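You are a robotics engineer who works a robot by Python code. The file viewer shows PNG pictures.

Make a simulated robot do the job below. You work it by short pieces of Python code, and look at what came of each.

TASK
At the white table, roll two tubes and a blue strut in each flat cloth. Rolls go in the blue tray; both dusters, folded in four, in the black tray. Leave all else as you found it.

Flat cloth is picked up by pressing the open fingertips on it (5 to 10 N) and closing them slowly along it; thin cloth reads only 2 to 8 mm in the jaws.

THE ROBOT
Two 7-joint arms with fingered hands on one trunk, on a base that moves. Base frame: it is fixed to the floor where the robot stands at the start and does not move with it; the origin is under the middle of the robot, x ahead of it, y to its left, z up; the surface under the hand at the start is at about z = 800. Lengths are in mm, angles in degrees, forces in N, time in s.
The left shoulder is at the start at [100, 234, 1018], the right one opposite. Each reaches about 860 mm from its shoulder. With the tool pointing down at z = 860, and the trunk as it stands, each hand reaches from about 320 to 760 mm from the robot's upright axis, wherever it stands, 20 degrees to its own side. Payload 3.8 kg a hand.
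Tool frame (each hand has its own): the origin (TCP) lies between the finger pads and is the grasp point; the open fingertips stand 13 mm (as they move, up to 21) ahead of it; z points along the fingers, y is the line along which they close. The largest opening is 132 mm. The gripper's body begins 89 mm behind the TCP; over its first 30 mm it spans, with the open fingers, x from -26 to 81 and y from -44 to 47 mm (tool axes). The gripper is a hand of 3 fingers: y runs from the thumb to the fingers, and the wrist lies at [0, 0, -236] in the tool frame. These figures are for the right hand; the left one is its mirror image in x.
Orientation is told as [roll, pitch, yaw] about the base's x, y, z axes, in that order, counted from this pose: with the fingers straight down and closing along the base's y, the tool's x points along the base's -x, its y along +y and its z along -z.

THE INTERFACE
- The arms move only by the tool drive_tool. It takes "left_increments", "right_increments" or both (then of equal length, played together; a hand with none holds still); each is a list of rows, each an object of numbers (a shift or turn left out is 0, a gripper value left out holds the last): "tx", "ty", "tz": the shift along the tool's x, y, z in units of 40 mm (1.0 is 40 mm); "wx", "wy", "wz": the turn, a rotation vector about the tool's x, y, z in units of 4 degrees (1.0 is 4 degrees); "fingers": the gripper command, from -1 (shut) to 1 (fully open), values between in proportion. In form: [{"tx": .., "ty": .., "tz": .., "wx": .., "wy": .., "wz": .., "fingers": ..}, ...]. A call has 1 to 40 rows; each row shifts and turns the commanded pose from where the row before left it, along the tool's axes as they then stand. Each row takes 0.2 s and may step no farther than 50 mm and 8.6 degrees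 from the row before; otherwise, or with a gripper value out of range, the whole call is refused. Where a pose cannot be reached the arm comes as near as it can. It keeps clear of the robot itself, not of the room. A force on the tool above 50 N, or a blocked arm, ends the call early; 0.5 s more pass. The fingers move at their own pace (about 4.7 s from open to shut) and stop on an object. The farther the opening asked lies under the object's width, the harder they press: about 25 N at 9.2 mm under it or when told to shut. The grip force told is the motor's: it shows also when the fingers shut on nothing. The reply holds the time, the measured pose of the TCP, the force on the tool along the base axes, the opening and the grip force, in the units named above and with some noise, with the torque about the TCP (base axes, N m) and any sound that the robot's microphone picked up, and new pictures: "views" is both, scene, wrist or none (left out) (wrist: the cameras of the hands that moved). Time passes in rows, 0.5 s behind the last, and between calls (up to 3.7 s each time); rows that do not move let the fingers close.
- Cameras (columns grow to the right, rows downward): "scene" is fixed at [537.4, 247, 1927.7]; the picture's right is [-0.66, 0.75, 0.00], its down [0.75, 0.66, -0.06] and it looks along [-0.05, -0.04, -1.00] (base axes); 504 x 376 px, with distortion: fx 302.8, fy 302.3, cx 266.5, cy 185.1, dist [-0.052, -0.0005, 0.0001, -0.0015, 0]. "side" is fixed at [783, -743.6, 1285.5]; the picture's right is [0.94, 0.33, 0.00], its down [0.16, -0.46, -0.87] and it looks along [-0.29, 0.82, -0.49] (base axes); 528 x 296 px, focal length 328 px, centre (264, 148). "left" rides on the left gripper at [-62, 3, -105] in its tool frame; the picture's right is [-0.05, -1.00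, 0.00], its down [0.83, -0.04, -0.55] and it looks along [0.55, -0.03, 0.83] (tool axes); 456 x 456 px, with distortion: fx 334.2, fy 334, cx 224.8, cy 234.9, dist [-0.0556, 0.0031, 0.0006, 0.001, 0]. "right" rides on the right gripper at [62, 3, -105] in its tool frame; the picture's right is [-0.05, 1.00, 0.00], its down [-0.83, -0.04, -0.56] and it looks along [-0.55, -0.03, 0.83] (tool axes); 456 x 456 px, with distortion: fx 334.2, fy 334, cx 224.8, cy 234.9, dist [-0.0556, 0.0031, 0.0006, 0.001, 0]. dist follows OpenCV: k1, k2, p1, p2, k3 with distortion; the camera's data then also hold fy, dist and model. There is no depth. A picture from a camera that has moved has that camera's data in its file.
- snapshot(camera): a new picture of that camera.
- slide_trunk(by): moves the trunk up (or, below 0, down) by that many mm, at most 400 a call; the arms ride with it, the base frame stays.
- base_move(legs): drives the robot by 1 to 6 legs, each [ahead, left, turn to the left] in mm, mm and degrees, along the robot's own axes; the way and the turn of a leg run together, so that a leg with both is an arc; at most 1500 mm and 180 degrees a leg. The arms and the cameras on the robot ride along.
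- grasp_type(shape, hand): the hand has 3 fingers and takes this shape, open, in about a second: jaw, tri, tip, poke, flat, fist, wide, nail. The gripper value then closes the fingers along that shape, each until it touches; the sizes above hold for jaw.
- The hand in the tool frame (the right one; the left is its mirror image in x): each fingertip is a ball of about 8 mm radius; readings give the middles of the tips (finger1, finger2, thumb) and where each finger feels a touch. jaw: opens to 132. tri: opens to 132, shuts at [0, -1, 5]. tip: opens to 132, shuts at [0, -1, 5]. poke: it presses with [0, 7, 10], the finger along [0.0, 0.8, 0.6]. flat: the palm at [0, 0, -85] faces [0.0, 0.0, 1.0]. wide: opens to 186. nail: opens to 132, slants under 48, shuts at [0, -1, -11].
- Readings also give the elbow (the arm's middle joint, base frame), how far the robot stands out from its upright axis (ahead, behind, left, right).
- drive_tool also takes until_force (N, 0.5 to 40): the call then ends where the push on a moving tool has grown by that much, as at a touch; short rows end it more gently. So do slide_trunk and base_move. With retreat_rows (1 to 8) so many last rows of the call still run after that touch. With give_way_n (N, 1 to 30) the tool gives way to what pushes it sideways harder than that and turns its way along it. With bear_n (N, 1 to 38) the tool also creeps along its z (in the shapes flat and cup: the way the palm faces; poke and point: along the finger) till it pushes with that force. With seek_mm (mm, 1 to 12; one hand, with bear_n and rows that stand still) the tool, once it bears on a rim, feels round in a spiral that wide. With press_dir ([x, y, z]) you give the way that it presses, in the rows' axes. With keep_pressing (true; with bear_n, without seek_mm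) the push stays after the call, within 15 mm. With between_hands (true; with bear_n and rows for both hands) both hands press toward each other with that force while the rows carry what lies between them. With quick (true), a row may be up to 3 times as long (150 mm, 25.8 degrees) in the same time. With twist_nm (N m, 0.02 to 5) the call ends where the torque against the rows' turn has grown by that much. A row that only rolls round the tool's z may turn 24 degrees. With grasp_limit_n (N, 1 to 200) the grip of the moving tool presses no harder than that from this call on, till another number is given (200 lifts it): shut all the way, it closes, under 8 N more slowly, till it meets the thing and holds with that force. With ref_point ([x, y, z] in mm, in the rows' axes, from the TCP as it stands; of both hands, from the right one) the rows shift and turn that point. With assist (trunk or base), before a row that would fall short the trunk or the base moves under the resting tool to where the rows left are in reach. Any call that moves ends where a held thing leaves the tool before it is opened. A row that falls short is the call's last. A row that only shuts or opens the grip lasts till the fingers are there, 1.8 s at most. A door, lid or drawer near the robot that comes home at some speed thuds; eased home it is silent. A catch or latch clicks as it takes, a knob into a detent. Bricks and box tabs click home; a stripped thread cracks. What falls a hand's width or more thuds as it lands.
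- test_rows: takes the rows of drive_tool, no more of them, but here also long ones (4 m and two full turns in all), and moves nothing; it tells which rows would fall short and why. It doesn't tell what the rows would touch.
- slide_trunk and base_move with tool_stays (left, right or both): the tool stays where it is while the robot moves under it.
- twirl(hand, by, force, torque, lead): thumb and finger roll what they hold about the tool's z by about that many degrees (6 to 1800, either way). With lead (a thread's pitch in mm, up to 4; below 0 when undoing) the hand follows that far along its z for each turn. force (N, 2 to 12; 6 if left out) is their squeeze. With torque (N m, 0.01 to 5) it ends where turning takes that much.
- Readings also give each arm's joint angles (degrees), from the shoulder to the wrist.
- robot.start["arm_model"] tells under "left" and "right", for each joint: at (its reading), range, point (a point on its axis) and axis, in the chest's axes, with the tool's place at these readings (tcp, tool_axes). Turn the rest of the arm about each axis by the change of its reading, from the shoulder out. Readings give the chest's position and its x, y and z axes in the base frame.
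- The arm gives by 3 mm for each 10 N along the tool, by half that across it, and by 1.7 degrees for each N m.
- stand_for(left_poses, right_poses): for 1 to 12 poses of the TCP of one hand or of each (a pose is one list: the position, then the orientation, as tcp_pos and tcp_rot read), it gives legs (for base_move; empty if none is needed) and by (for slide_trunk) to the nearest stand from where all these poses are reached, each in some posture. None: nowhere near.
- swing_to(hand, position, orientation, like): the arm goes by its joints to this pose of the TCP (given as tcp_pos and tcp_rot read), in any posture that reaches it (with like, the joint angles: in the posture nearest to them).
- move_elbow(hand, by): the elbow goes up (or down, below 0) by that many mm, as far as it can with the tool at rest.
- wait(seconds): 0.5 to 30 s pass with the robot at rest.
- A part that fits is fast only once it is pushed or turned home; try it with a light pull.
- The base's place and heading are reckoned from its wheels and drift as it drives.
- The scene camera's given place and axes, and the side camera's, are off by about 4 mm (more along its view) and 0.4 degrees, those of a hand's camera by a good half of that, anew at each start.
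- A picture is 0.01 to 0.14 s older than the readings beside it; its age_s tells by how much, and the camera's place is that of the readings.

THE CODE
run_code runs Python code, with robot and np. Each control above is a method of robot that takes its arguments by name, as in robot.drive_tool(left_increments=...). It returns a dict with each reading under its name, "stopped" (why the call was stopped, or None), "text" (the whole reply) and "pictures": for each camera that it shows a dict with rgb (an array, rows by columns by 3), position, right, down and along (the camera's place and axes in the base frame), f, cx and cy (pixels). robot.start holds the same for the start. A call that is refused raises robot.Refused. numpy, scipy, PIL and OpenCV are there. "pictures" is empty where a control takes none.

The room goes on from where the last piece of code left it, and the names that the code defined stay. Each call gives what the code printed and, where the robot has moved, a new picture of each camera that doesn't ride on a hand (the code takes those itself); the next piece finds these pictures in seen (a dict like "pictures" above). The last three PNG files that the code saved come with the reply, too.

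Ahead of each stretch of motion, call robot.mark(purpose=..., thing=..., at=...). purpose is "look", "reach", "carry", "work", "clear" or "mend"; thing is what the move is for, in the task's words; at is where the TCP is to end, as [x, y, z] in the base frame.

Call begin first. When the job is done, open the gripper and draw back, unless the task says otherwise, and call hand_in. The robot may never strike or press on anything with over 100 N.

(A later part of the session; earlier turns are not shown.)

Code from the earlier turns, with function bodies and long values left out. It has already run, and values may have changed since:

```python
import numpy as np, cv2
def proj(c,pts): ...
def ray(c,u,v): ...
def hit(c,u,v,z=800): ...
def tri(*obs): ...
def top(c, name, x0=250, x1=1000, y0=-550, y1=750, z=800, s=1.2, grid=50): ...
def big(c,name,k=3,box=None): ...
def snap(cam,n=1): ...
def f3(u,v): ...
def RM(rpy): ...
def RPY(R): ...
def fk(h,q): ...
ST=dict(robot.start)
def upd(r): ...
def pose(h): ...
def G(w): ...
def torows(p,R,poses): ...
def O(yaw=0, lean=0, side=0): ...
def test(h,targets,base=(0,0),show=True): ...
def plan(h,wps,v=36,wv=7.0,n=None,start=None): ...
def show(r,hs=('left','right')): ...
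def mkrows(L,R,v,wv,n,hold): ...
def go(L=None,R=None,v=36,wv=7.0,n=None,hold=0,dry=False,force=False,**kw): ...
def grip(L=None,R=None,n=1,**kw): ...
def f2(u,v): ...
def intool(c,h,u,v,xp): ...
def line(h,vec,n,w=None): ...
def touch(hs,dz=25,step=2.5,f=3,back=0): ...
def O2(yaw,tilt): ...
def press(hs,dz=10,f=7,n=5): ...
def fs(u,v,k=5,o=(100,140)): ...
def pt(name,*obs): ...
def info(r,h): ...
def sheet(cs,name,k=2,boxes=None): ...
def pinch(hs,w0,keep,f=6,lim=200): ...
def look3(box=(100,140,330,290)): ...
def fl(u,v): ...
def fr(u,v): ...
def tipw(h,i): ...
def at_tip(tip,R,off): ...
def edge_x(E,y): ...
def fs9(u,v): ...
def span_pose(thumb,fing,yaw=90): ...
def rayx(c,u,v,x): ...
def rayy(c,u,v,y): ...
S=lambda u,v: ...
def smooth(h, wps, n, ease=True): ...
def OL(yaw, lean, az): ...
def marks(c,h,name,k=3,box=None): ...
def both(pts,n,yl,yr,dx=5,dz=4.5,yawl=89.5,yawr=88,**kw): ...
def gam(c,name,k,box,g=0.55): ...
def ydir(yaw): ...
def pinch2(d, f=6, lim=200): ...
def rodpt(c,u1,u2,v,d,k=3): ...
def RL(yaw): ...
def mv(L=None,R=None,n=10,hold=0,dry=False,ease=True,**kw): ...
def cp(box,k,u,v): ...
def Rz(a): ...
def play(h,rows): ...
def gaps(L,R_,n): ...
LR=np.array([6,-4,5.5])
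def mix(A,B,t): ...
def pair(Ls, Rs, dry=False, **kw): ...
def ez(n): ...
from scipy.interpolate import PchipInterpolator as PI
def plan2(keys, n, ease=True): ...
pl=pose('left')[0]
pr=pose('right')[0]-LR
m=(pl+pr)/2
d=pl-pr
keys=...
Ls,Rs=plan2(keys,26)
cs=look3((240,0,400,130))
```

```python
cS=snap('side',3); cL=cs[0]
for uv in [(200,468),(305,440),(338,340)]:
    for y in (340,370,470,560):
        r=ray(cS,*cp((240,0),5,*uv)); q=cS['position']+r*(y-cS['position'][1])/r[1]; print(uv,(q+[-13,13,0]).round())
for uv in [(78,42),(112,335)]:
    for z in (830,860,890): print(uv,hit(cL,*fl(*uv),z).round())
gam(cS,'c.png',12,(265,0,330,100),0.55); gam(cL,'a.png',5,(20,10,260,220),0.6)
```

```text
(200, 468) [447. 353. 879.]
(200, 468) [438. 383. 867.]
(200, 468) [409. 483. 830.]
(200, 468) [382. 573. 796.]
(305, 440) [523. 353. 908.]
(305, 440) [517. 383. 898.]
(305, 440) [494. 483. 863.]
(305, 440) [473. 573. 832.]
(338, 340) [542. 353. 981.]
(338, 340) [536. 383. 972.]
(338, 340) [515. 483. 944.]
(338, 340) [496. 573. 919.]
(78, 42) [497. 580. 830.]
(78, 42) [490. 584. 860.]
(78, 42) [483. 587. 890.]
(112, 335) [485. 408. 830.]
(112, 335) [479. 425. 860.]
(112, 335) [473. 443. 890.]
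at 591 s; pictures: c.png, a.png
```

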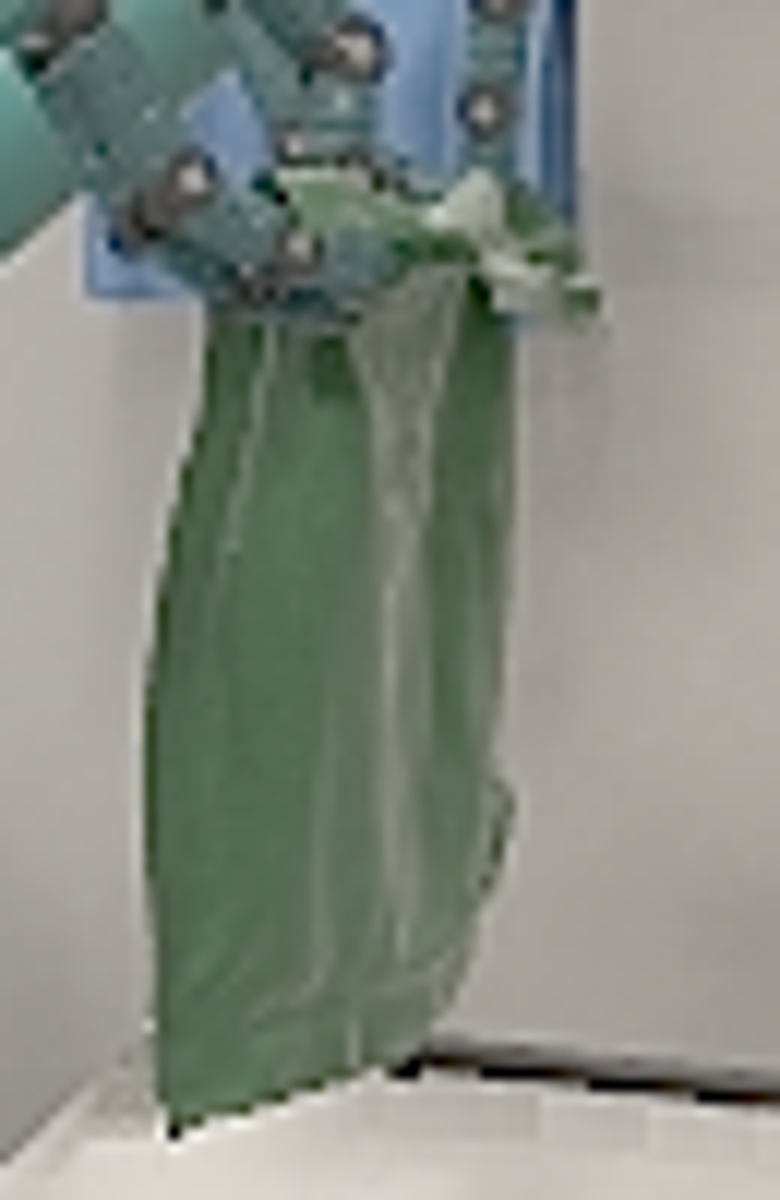

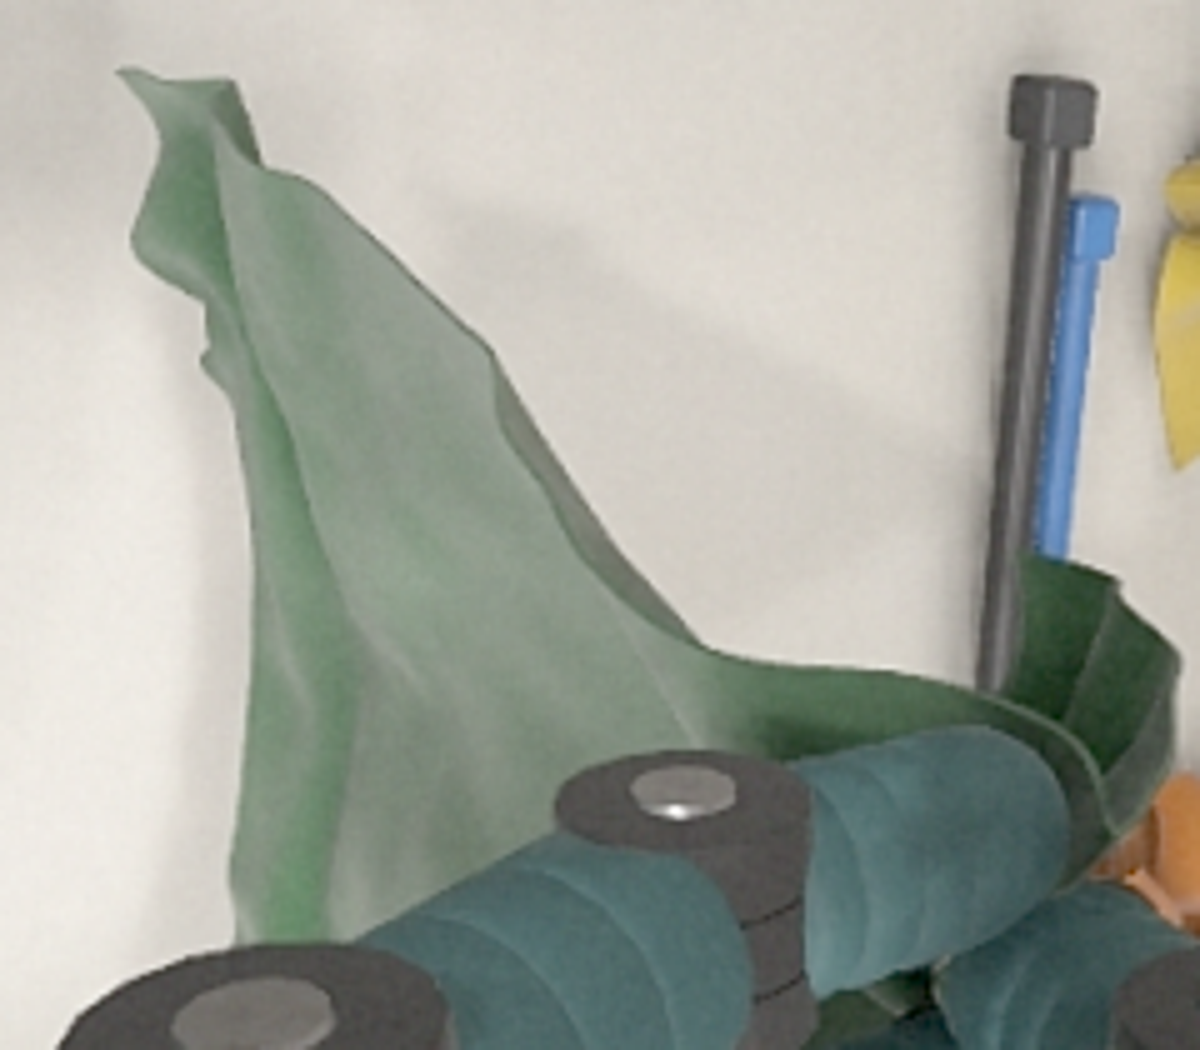

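```python
keys=[(0,480,462,1113.5,90,179,90,38,-5,140,38,5),
      (0.8,428,462,1078,90,177,90,30,-3,138,30,3),
      (1.4,436,462,1030,90,177,90,20,0,136,20,0),
      (2.3,505,462,965,90,177,90,10,0,132,10,0),
      (3.3,585,462,890,90,177,90,3,0,128,3,0),
      (4.1,640,462,842,90,177,90,0,0,125,0,0),
      (4.6,660,462,820,90,177,90,0,0,125,0,0)]
Ls,Rs=plan2(keys,26); pair(Ls,Rs,dry=True)
```

```text
[(np.float64(25.8), np.float64(3.8)), (np.float64(25.8), np.float64(3.8))] every row is in reach
at 595 s; pictures: scene, side
```

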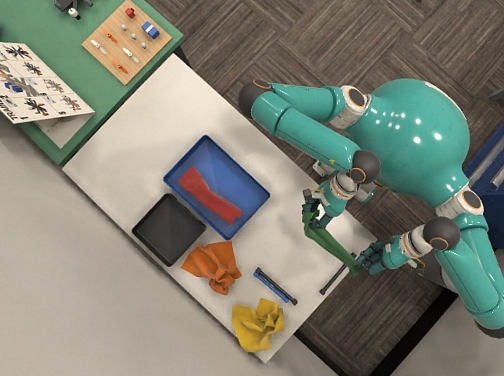

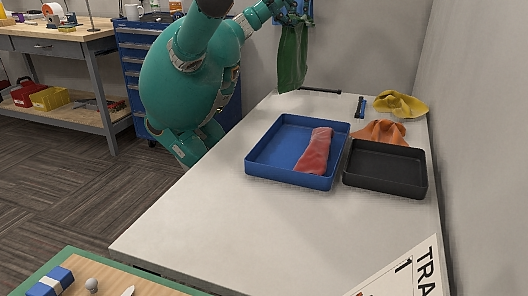

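```python
robot.mark(purpose="mend",thing="green cloth, laid flat lengthwise",at=[660,550,820])
pair(Ls,Rs)
cs=look3((250,70,400,150))
top(snap('scene',3),'b.png',340,800,250,660,800,2.6)
```

```text
left p [661.2, 549.7, 820.9] rot [-0.4, 0.0, 89.9] F [-0.2, -1.9, 0.4] w 0.0 gf 25.5 q [123, 46, -79, 75, -83, 89, 56]
right p [667.5, 368.7, 826.6] rot [-0.3, 0.3, 125.1] F [0.3, 2.3, -0.4] w 0.0 gf 24.5 q [124, 49, -81, 75, 98, -89, -161]
  > left joints allow a turn about the tool's z of: [220.0, -120.0]
  > right joints allow a turn about the tool's z of: [340.0, -10.0]
at 603 s; pictures: scene, side, a.png, c.png, b.png
```

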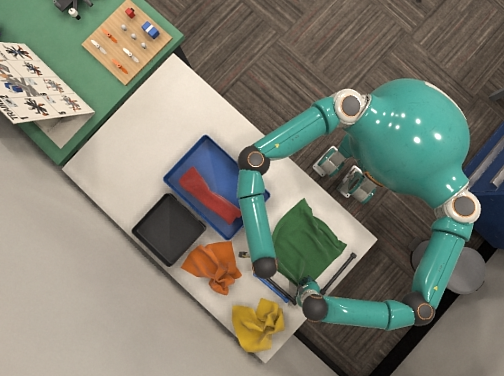

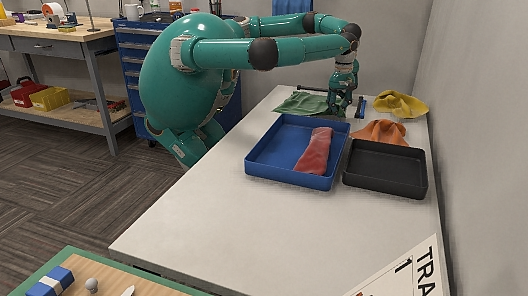

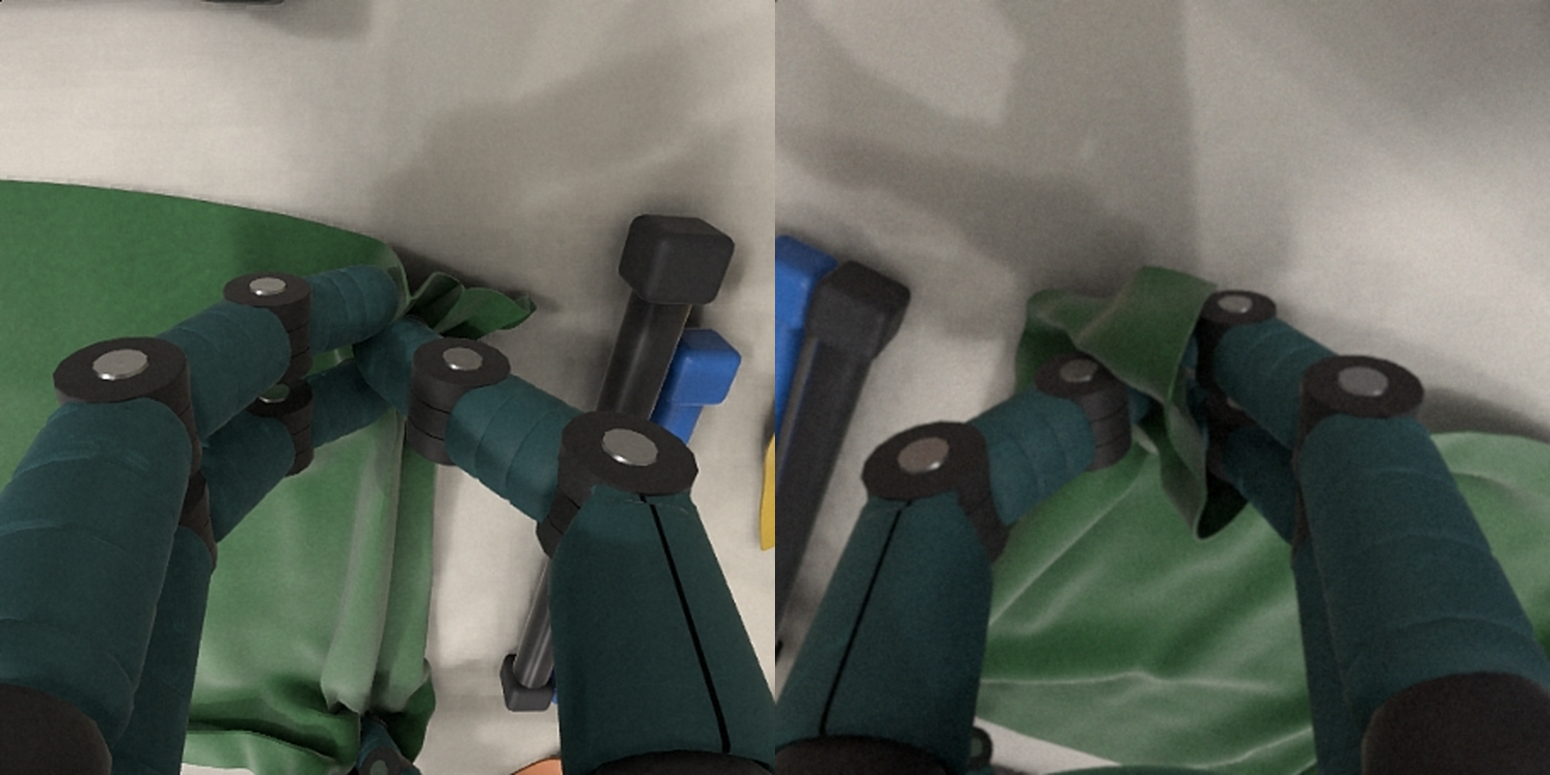

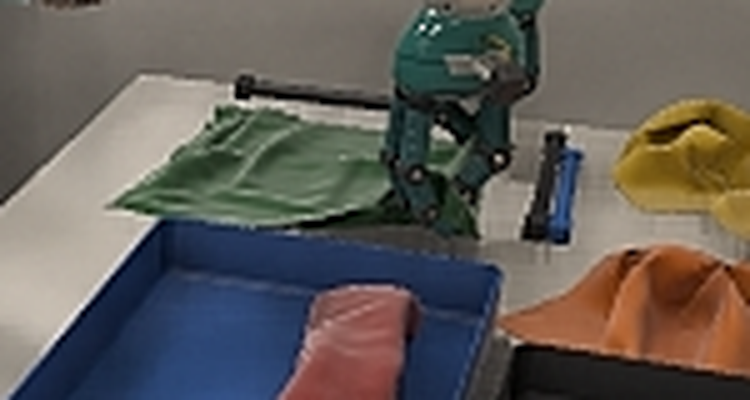

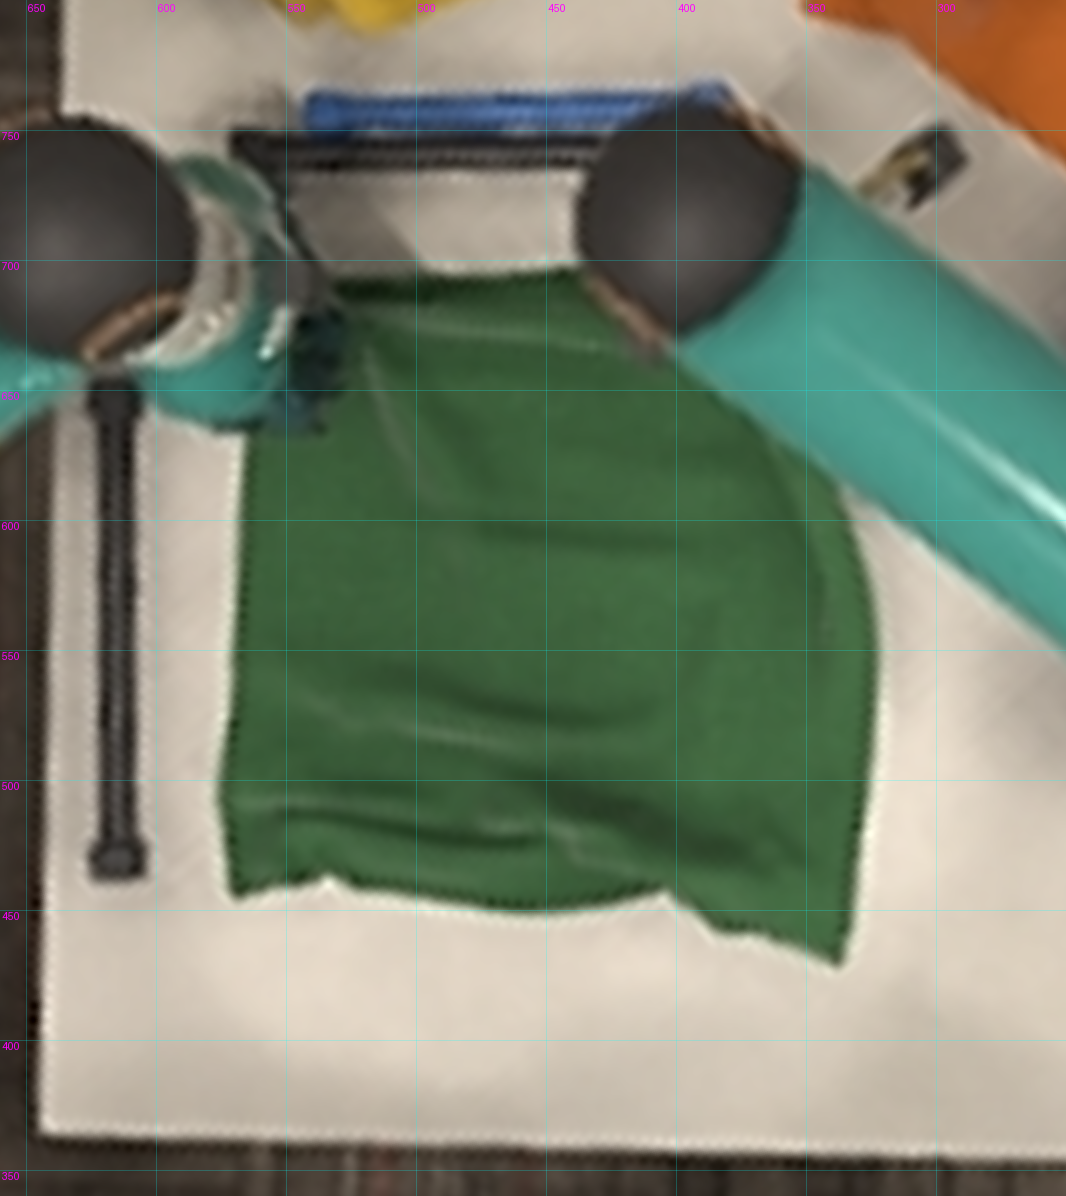

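```python
robot.mark(purpose="clear",thing="green cloth",at=[675,550,850])
mv(L=[((657,548,813),O(90))],R=[((663,371,819),O(122))],n=3)
press(['left','right'],dz=2,f=3,n=3)
a={h+'_increments':[{'fingers':G(36),'ty':-0.9*36/2/7/40}]*7+[{}] for h in('left','right')}
r=upd(robot.drive_tool(**a,bear_n=2.5)); show(r)
cs=look3((250,70,400,150))
```

```text
left p [656.8, 547.9, 812.8] rot [0.2, -0.1, 90.3] F [-0.3, -0.8, 1.2] w 0.0 gf 25.4 q [122, 46, -80, 75, -83, 89, 57]
right p [663.0, 370.1, 818.7] rot [0.0, -0.1, 122.0] F [0.0, 1.2, -0.2] w 0.0 gf 24.9 q [123, 49, -81, 76, 98, -88, -158]
  > left joints allow a turn about the tool's z of: [220.0, -110.0]
  > right joints allow a turn about the tool's z of: [350.0, -10.0]
left p [656.7, 548.1, 811.6] rot [0.2, 0.0, 90.4] F [-0.2, -0.8, 3.1] w 0.0 gf 25.3 q [122, 46, -80, 75, -83, 89, 56]
right p [663.0, 370.2, 818.3] rot [-0.1, -0.2, 122.0] F [0.2, 0.6, 3.3] w 0.0 gf 25.3 q [123, 49, -81, 76, 98, -88, -158]
  > left joints allow a turn about the tool's z of: [220.0, -110.0]
  > right joints allow a turn about the tool's z of: [330.0, -10.0]
None
[None, [-11.1, 2.6, 15.0], None]
left p [672.5, 548.3, 810.0] rot [0.2, 0.0, 90.4] F [-0.3, -0.1, 3.7] w 30.0 gf 1.1 q [122, 44, -80, 70, -83, 89, 53]
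right p [676.6, 379.3, 817.8] rot [-0.3, -0.1, 121.9] F [-0.5, -0.4, 6.5] w 35.3 gf 0.1 q [123, 46, -81, 71, 98, -89, -160]
  > left joints allow a turn about the tool's z of: [220.0, -120.0]
  > right joints allow a turn about the tool's z of: [350.0, -10.0]
at 608 s; pictures: scene, side, a.png, c.png
```

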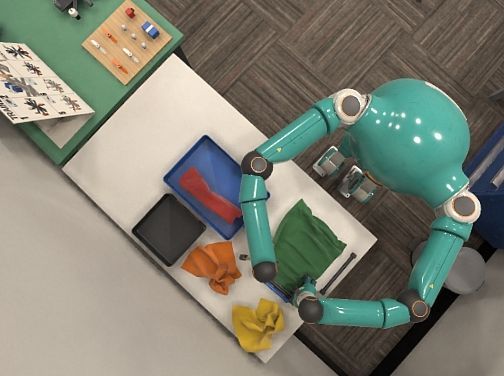

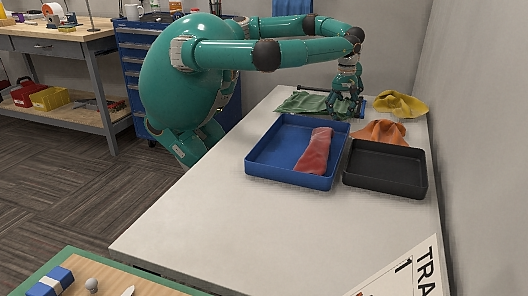

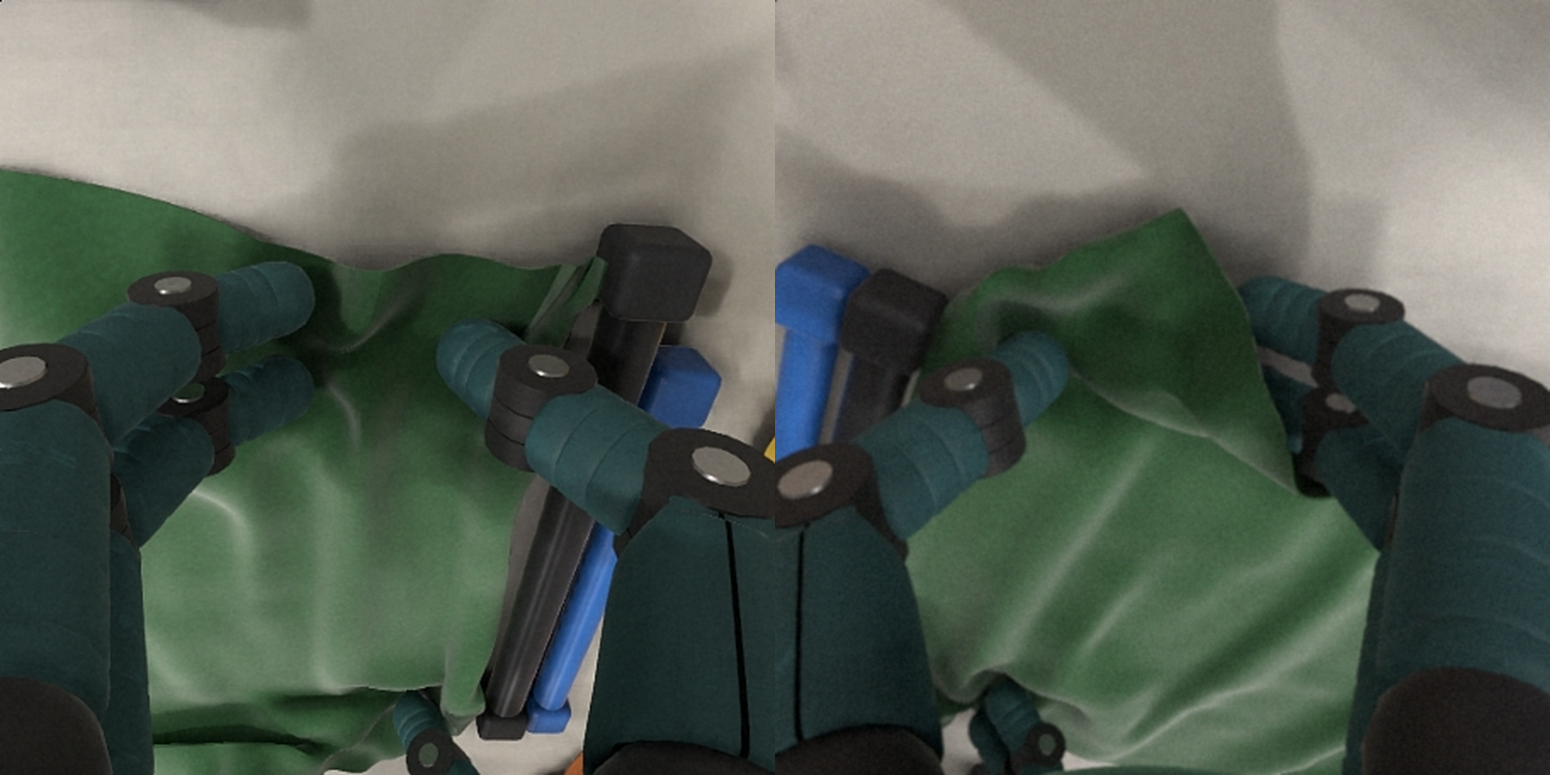

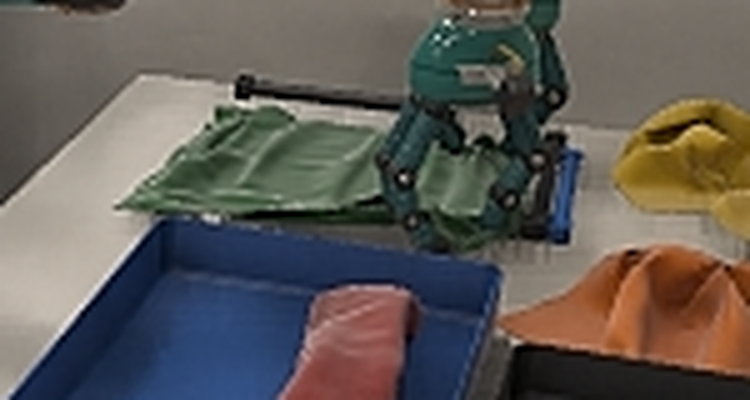

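```python
robot.mark(purpose="reach",thing="tube and blue strut",at=[738,485,813])
Lp=[((672,548,826),O(90)),((690,525,850),O(90),33),((730,490,848),O(90),33),((738,485,834),O(90),33)]
Rp=[((672,368,822),O(122)),((660,345,832),O(120)),((620,330,880),O(112),31),((520,335,895),O(100),31),((440,345,880),O(90),31)]
mv(L=Lp,R=Rp,n=14)
cs=look3((250,70,400,150))
top(snap('scene',3),'b.png',340,800,250,660,800,2.6)
```

```text
left p [736.7, 485.6, 833.1] rot [0.1, 0.2, 89.8] F [-0.2, -0.3, 0.5] w 34.0 gf 0.1 q [129, 13, -80, 11, -84, 94, 26]
right p [439.9, 345.2, 878.0] rot [0.6, 0.1, 89.9] F [-0.1, 0.3, -0.6] w 36.3 gf 0.0 q [131, 71, -77, 129, 110, -88, -92]
  > left joints allow a turn about the tool's z of: [0.0, -40.0]
  > right joints allow a turn about the tool's z of: [270.0, -80.0]
at 611 s; pictures: scene, side, a.png, c.png, b.png
```

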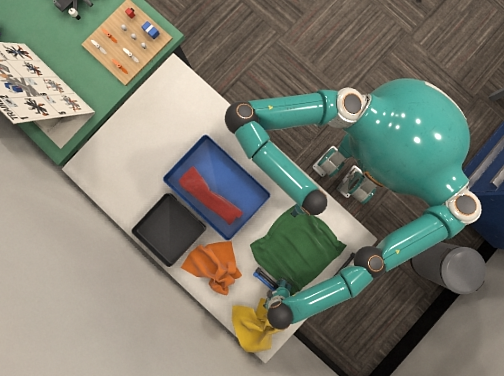

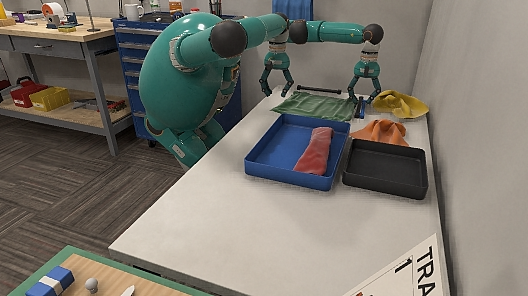

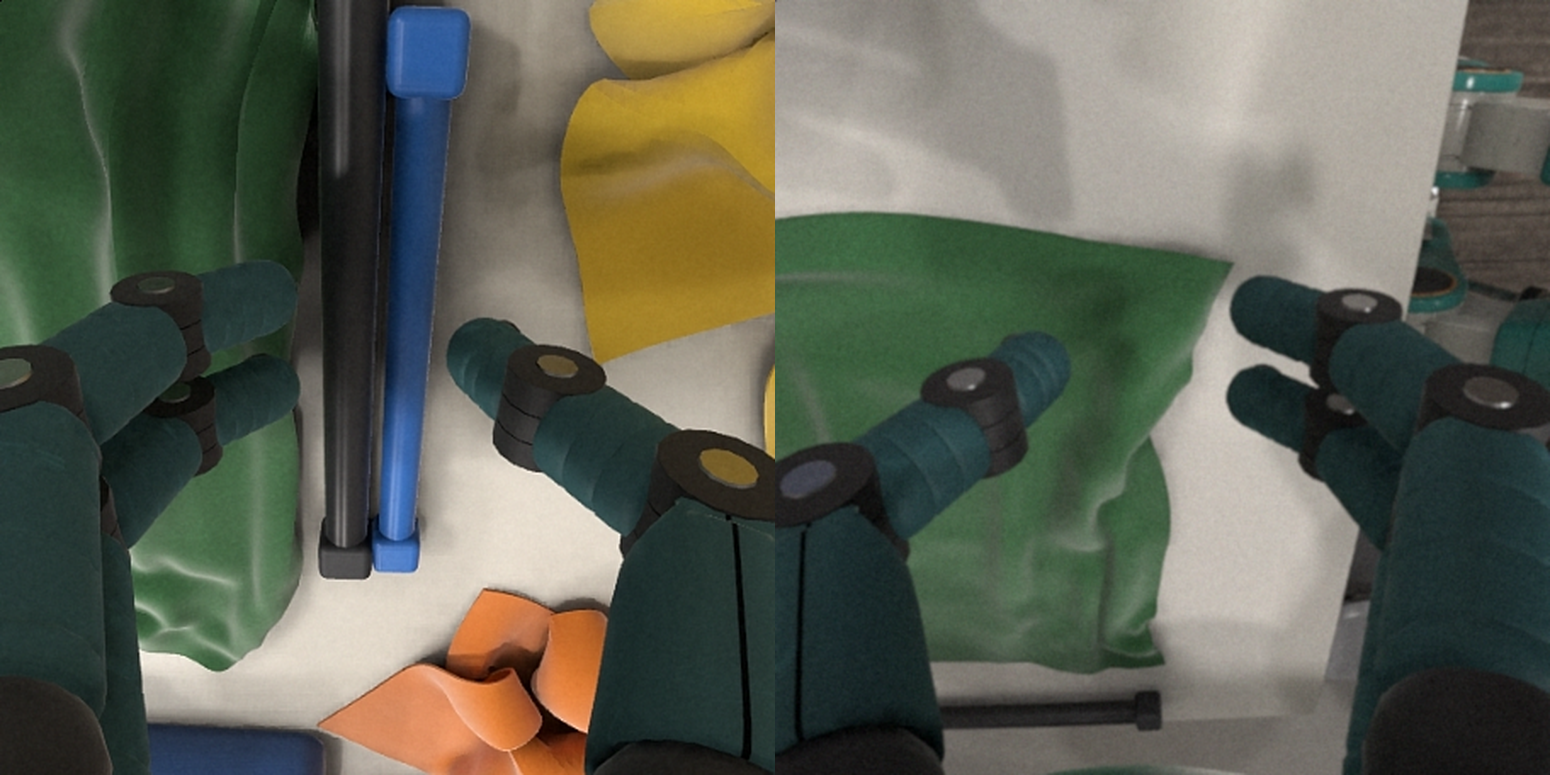

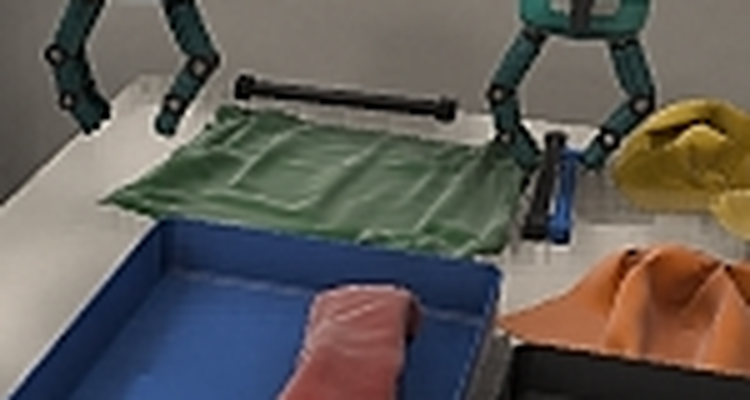

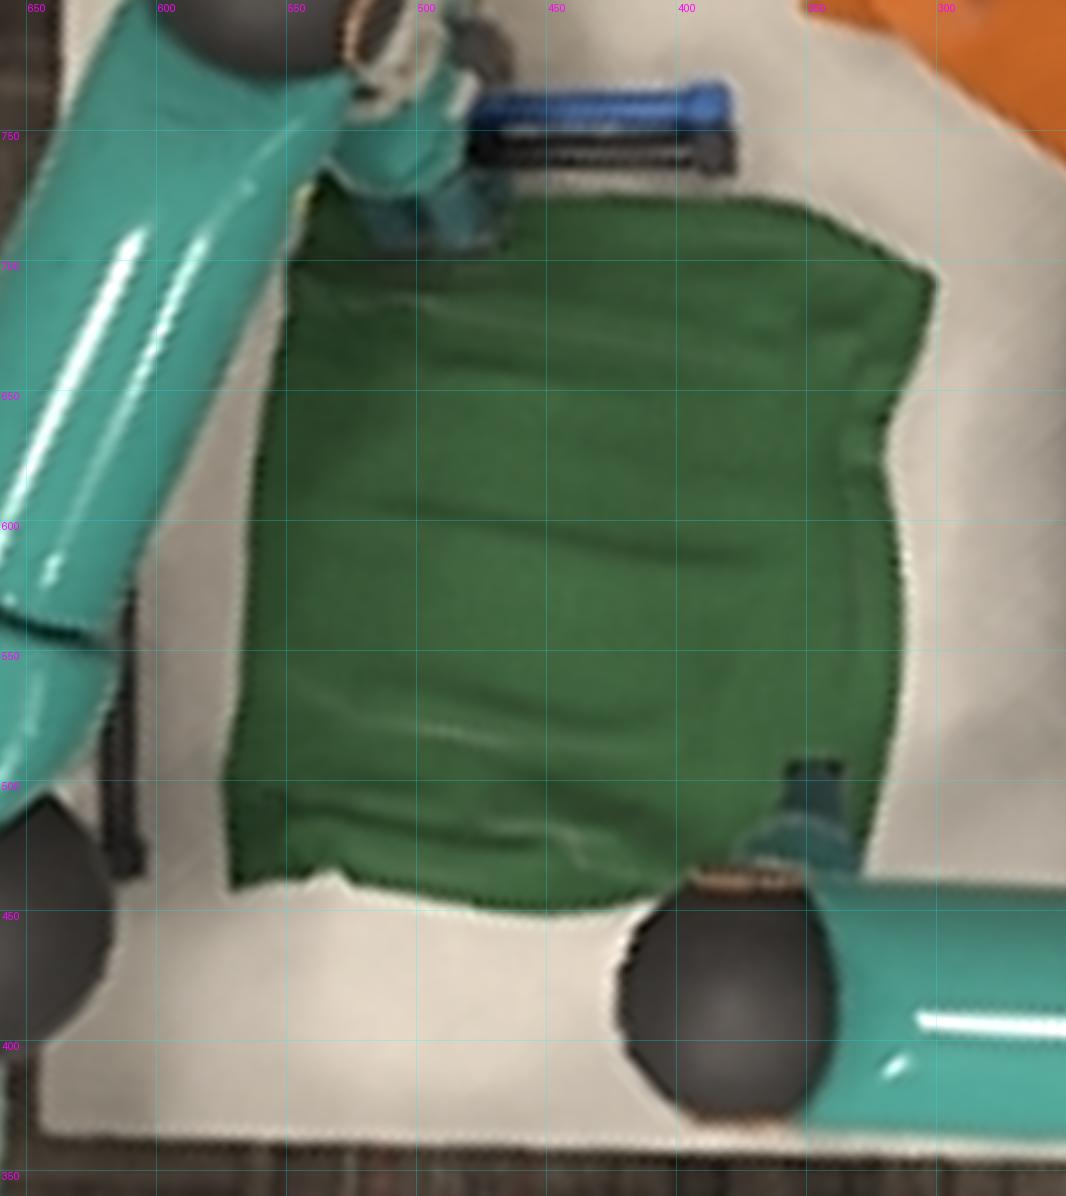

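```python
mv(L=[((738.5,485,812.3),O(90),30)],n=4)
r=upd(robot.drive_tool(left_increments=[{'fingers':-1}]*4,grasp_limit_n=7)); show(r,['left']); info(r,'left')
robot.mark(purpose="carry",thing="tube and blue strut onto the green cloth",at=[553,455,813])
mv(L=[((735,485,830),O(90)),((715,483,846),O(90))],n=4)
cs=look3((250,70,400,150))
```

```text
left p [739.1, 484.8, 812.6] rot [-0.3, 0.0, 90.2] F [-0.4, 0.0, 1.0] w 31.1 gf 0.1 q [128, 10, -71, 6, -94, 93, 24]
  > left joints allow a turn about the tool's z of: [0.0, 0.0]
left p [739.1, 485.0, 812.7] rot [-0.4, 0.0, 90.2] F [-0.2, -0.4, 1.3] w 22.5 gf 6.9 q [128, 10, -71, 6, -94, 93, 24]
  > left joints allow a turn about the tool's z of: [0.0, 0.0]
   tips [[-11.9, 19.3, 6.8], [11.6, 20.0, 5.7], [0.1, -21.6, 3.6]] touch [[-11.4, 12.9, 7.2], [11.6, 13.9, 5.9], [-0.1, -15.0, 6.0]] t 619.1
left p [716.4, 482.2, 845.1] rot [0.4, 0.0, 89.8] F [-0.1, -0.5, -0.6] w 22.5 gf 6.9 q [127, 24, -72, 36, -90, 97, 40]
  > left joints allow a turn about the tool's z of: [210.0, -130.0]
at 622 s; pictures: scene, side, a.png, c.png
```

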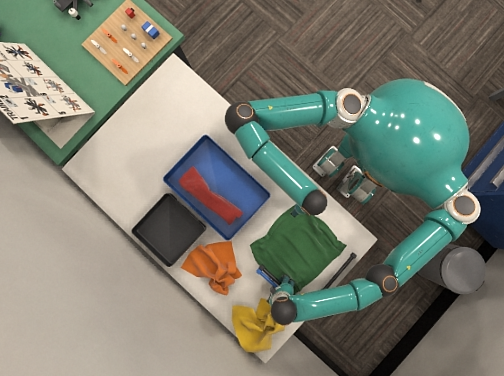

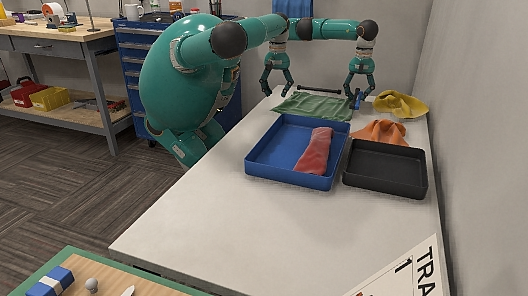

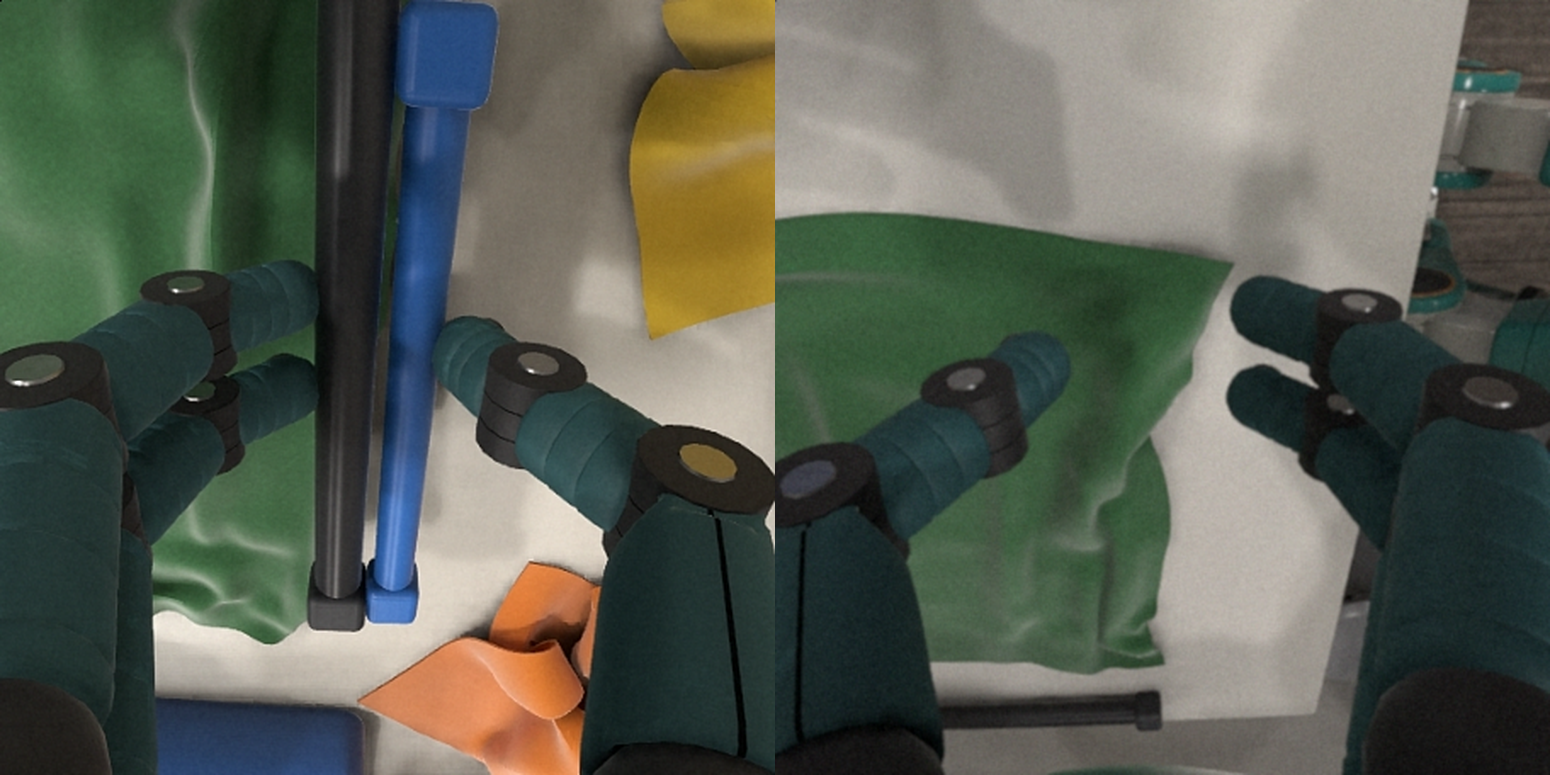

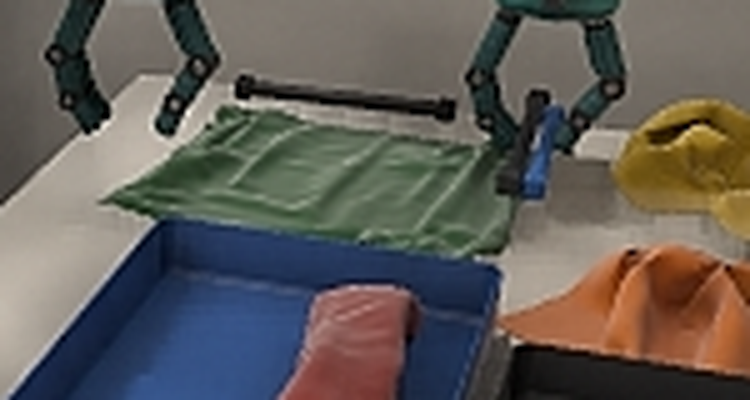

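```python
mv(L=[((630,465,850),O(88)),((556,452,838),O(86)),((548,451,816),O(86))],n=9)
r=press(['left'],dz=2,f=1.8,n=2)
robot.mark(purpose="clear",thing="tube and blue strut",at=[548,451,850])
p,R=pose('left')
r=upd(robot.drive_tool(left_increments=[{'fingers':G(33),'tz':-0.6/40}]*3)); show(r,['left'])
robot.mark(purpose="reach",thing="second tube",at=[543,622,813])
mv(L=[((548,451,835),O(86),33),((547,490,868),O(72),30),((544,590,865),O(22),27),((543,622,840),O(0),27)],n=14)
cs=look3((250,70,400,150))
top(snap('scene',3),'b.png',340,800,250,660,800,2.6)
```

```text
left p [548.0, 451.3, 816.4] rot [0.0, -0.1, 86.2] F [-0.2, -0.2, -0.2] w 22.5 gf 6.7 q [120, 38, -70, 94, -88, 95, 78]
  > left joints allow a turn about the tool's z of: [250.0, -90.0]
left p [548.2, 451.2, 812.1] rot [0.0, -0.1, 86.1] F [0.0, -0.2, 2.0] w 22.5 gf 7.1 q [119, 38, -71, 94, -88, 94, 78]
  > left joints allow a turn about the tool's z of: [250.0, -90.0]
[[-11.3, 13.2, 5.5], [12.0, 14.3, 5.9], [1.0, -14.9, 6.2]]
left p [547.7, 451.1, 813.0] rot [0.0, -0.1, 86.1] F [-0.2, -0.2, 0.7] w 33.2 gf 0.0 q [119, 38, -70, 94, -88, 94, 78]
  > left joints allow a turn about the tool's z of: [250.0, -90.0]
left p [543.0, 622.0, 839.6] rot [-0.3, 0.0, 0.0] F [-0.1, -0.2, 0.4] w 27.3 gf 0.1 q [110, 65, -60, 111, -84, 98, -19]
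  > left joints allow a turn about the tool's z of: [150.0, -190.0]
at 633 s; pictures: scene, side, a.png, c.png, b.png
```

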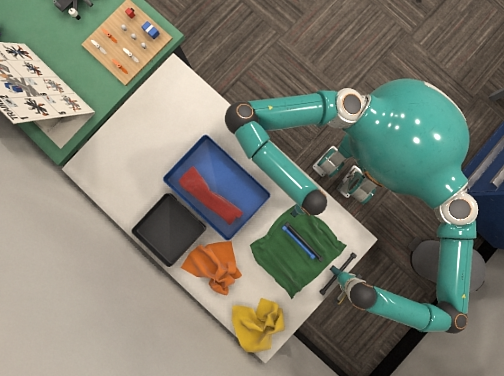

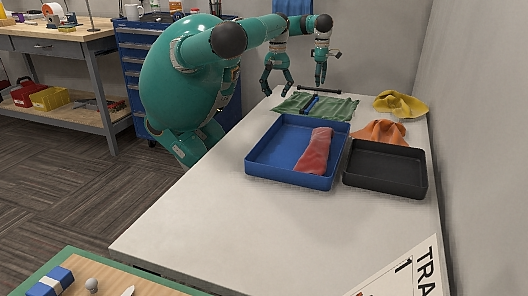

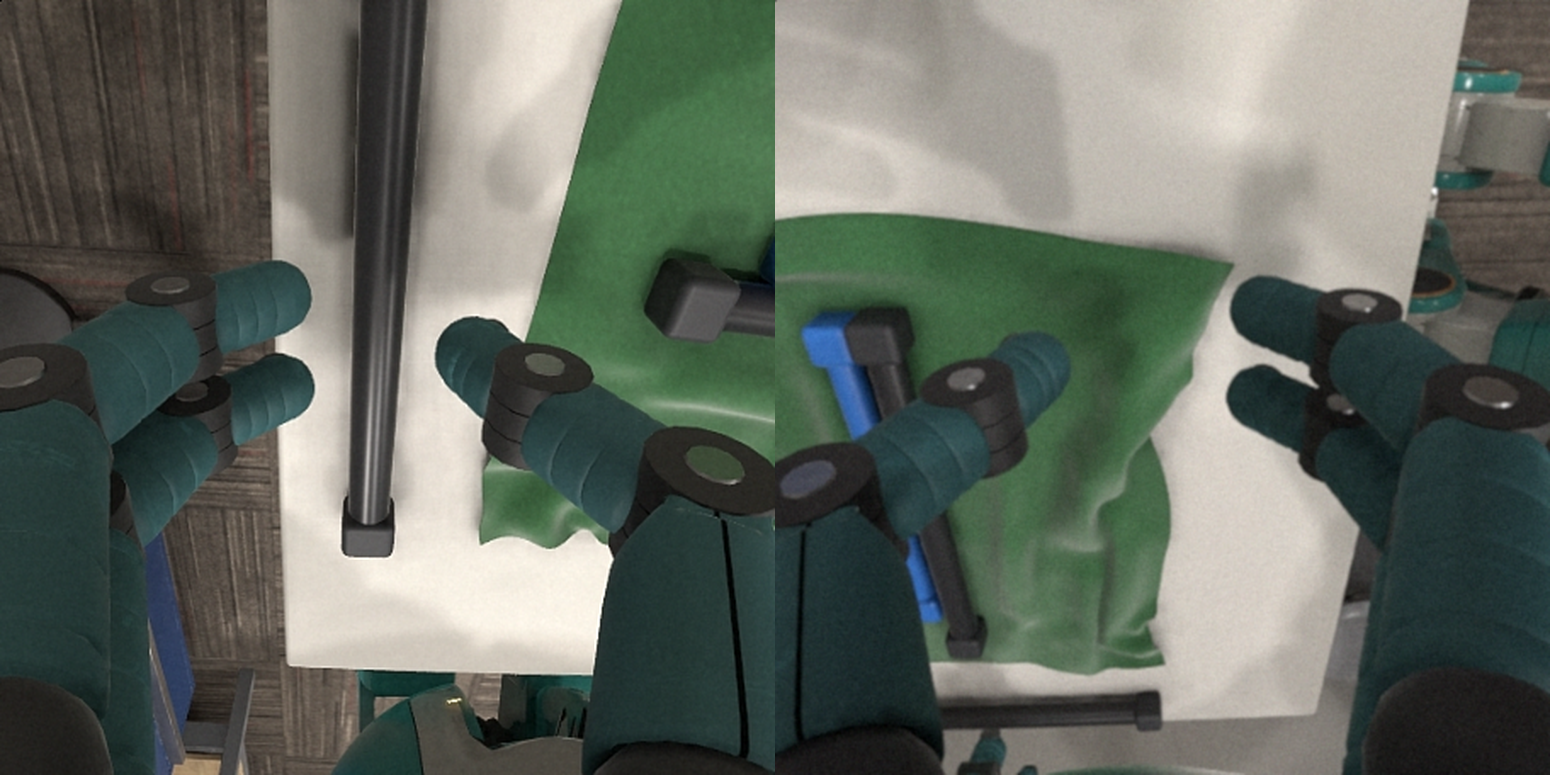

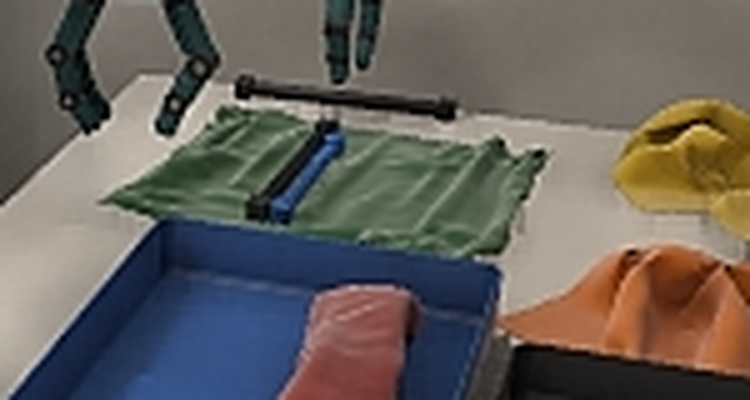

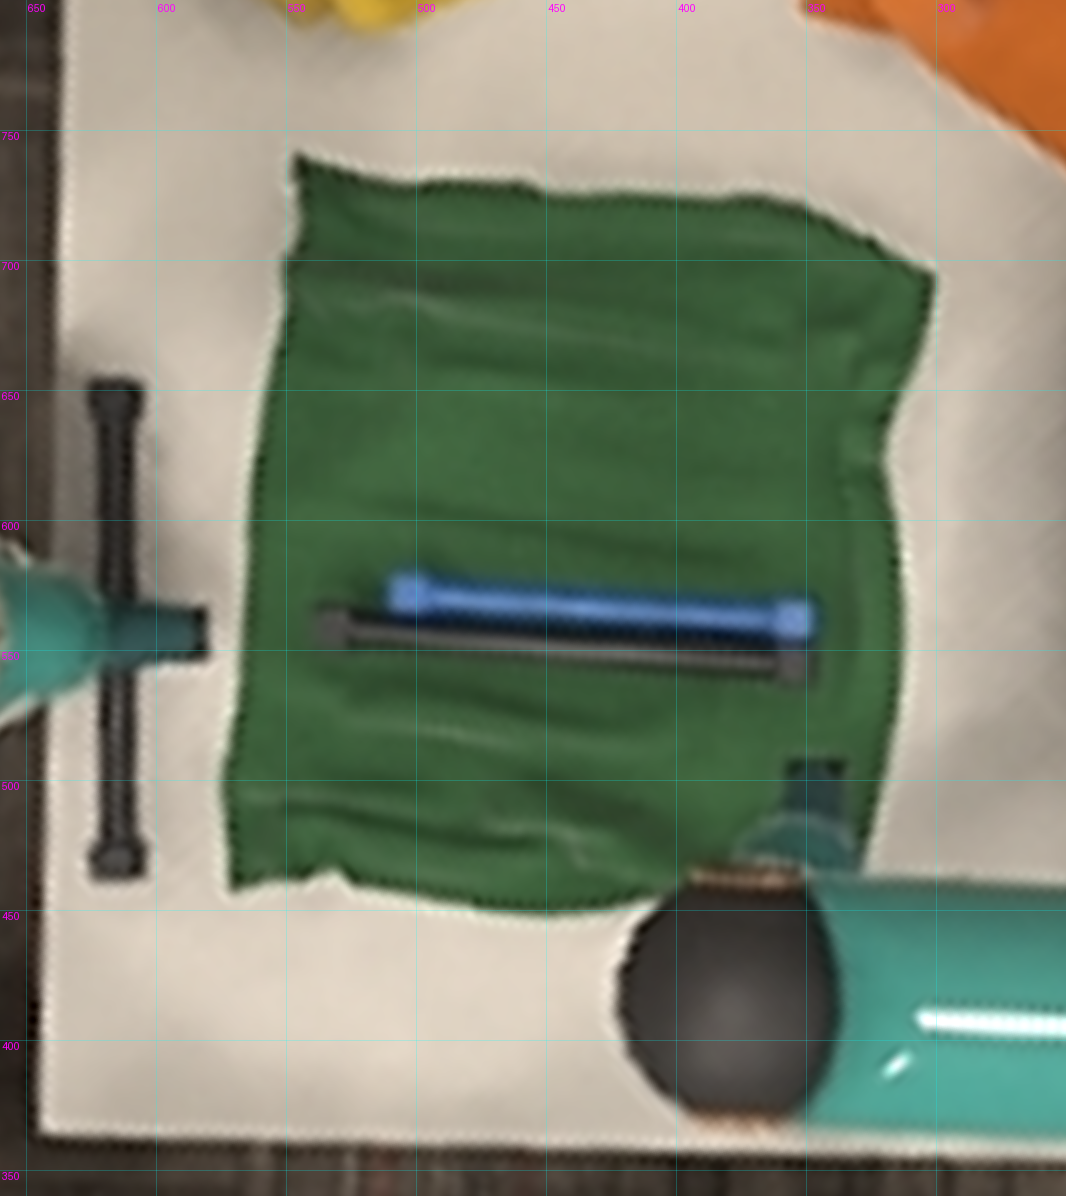

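```python
mv(L=[((544,621.5,812.5),O(0),22)],n=5)
r=upd(robot.drive_tool(left_increments=[{'fingers':-1}]*4,grasp_limit_n=14)); show(r,['left']); info(r,'left')
robot.mark(purpose="carry",thing="second tube onto the green cloth",at=[513,456,814])
mv(L=[((544,620,835),O(2)),((535,570,848),O(35,2)),((516,480,846),O(78,6)),((512,456,830),O(85,7))],n=15)
cs=look3((250,70,400,150)); cL=cs[0]
```

```text
left p [543.8, 621.5, 812.1] rot [0.1, -0.3, 0.1] F [-0.1, -0.1, 0.5] w 21.2 gf 0.0 q [107, 65, -62, 112, -88, 96, -19]
  > left joints allow a turn about the tool's z of: [150.0, -190.0]
left p [543.9, 621.4, 812.3] rot [0.1, -0.3, 0.1] F [0.2, -0.2, 0.6] w 10.1 gf 14.1 q [107, 65, -62, 112, -88, 96, -19]
  > left joints allow a turn about the tool's z of: [150.0, -190.0]
   tips [[-12.2, 14.0, 5.0], [11.7, 14.1, 4.6], [0.3, -12.4, 4.0]] touch [[-10.7, 7.4, 5.4], [12.3, 7.9, 6.5], [0.1, -5.1, 5.1]] t 636.0
left p [511.4, 455.4, 829.8] rot [-6.8, -0.6, 84.8] F [-0.1, 0.0, 0.0] w 10.1 gf 14.1 q [119, 40, -68, 108, -93, 97, 88]
  > left joints allow a turn about the tool's z of: [260.0, -80.0]
at 639 s; pictures: scene, side, a.png, c.png
```

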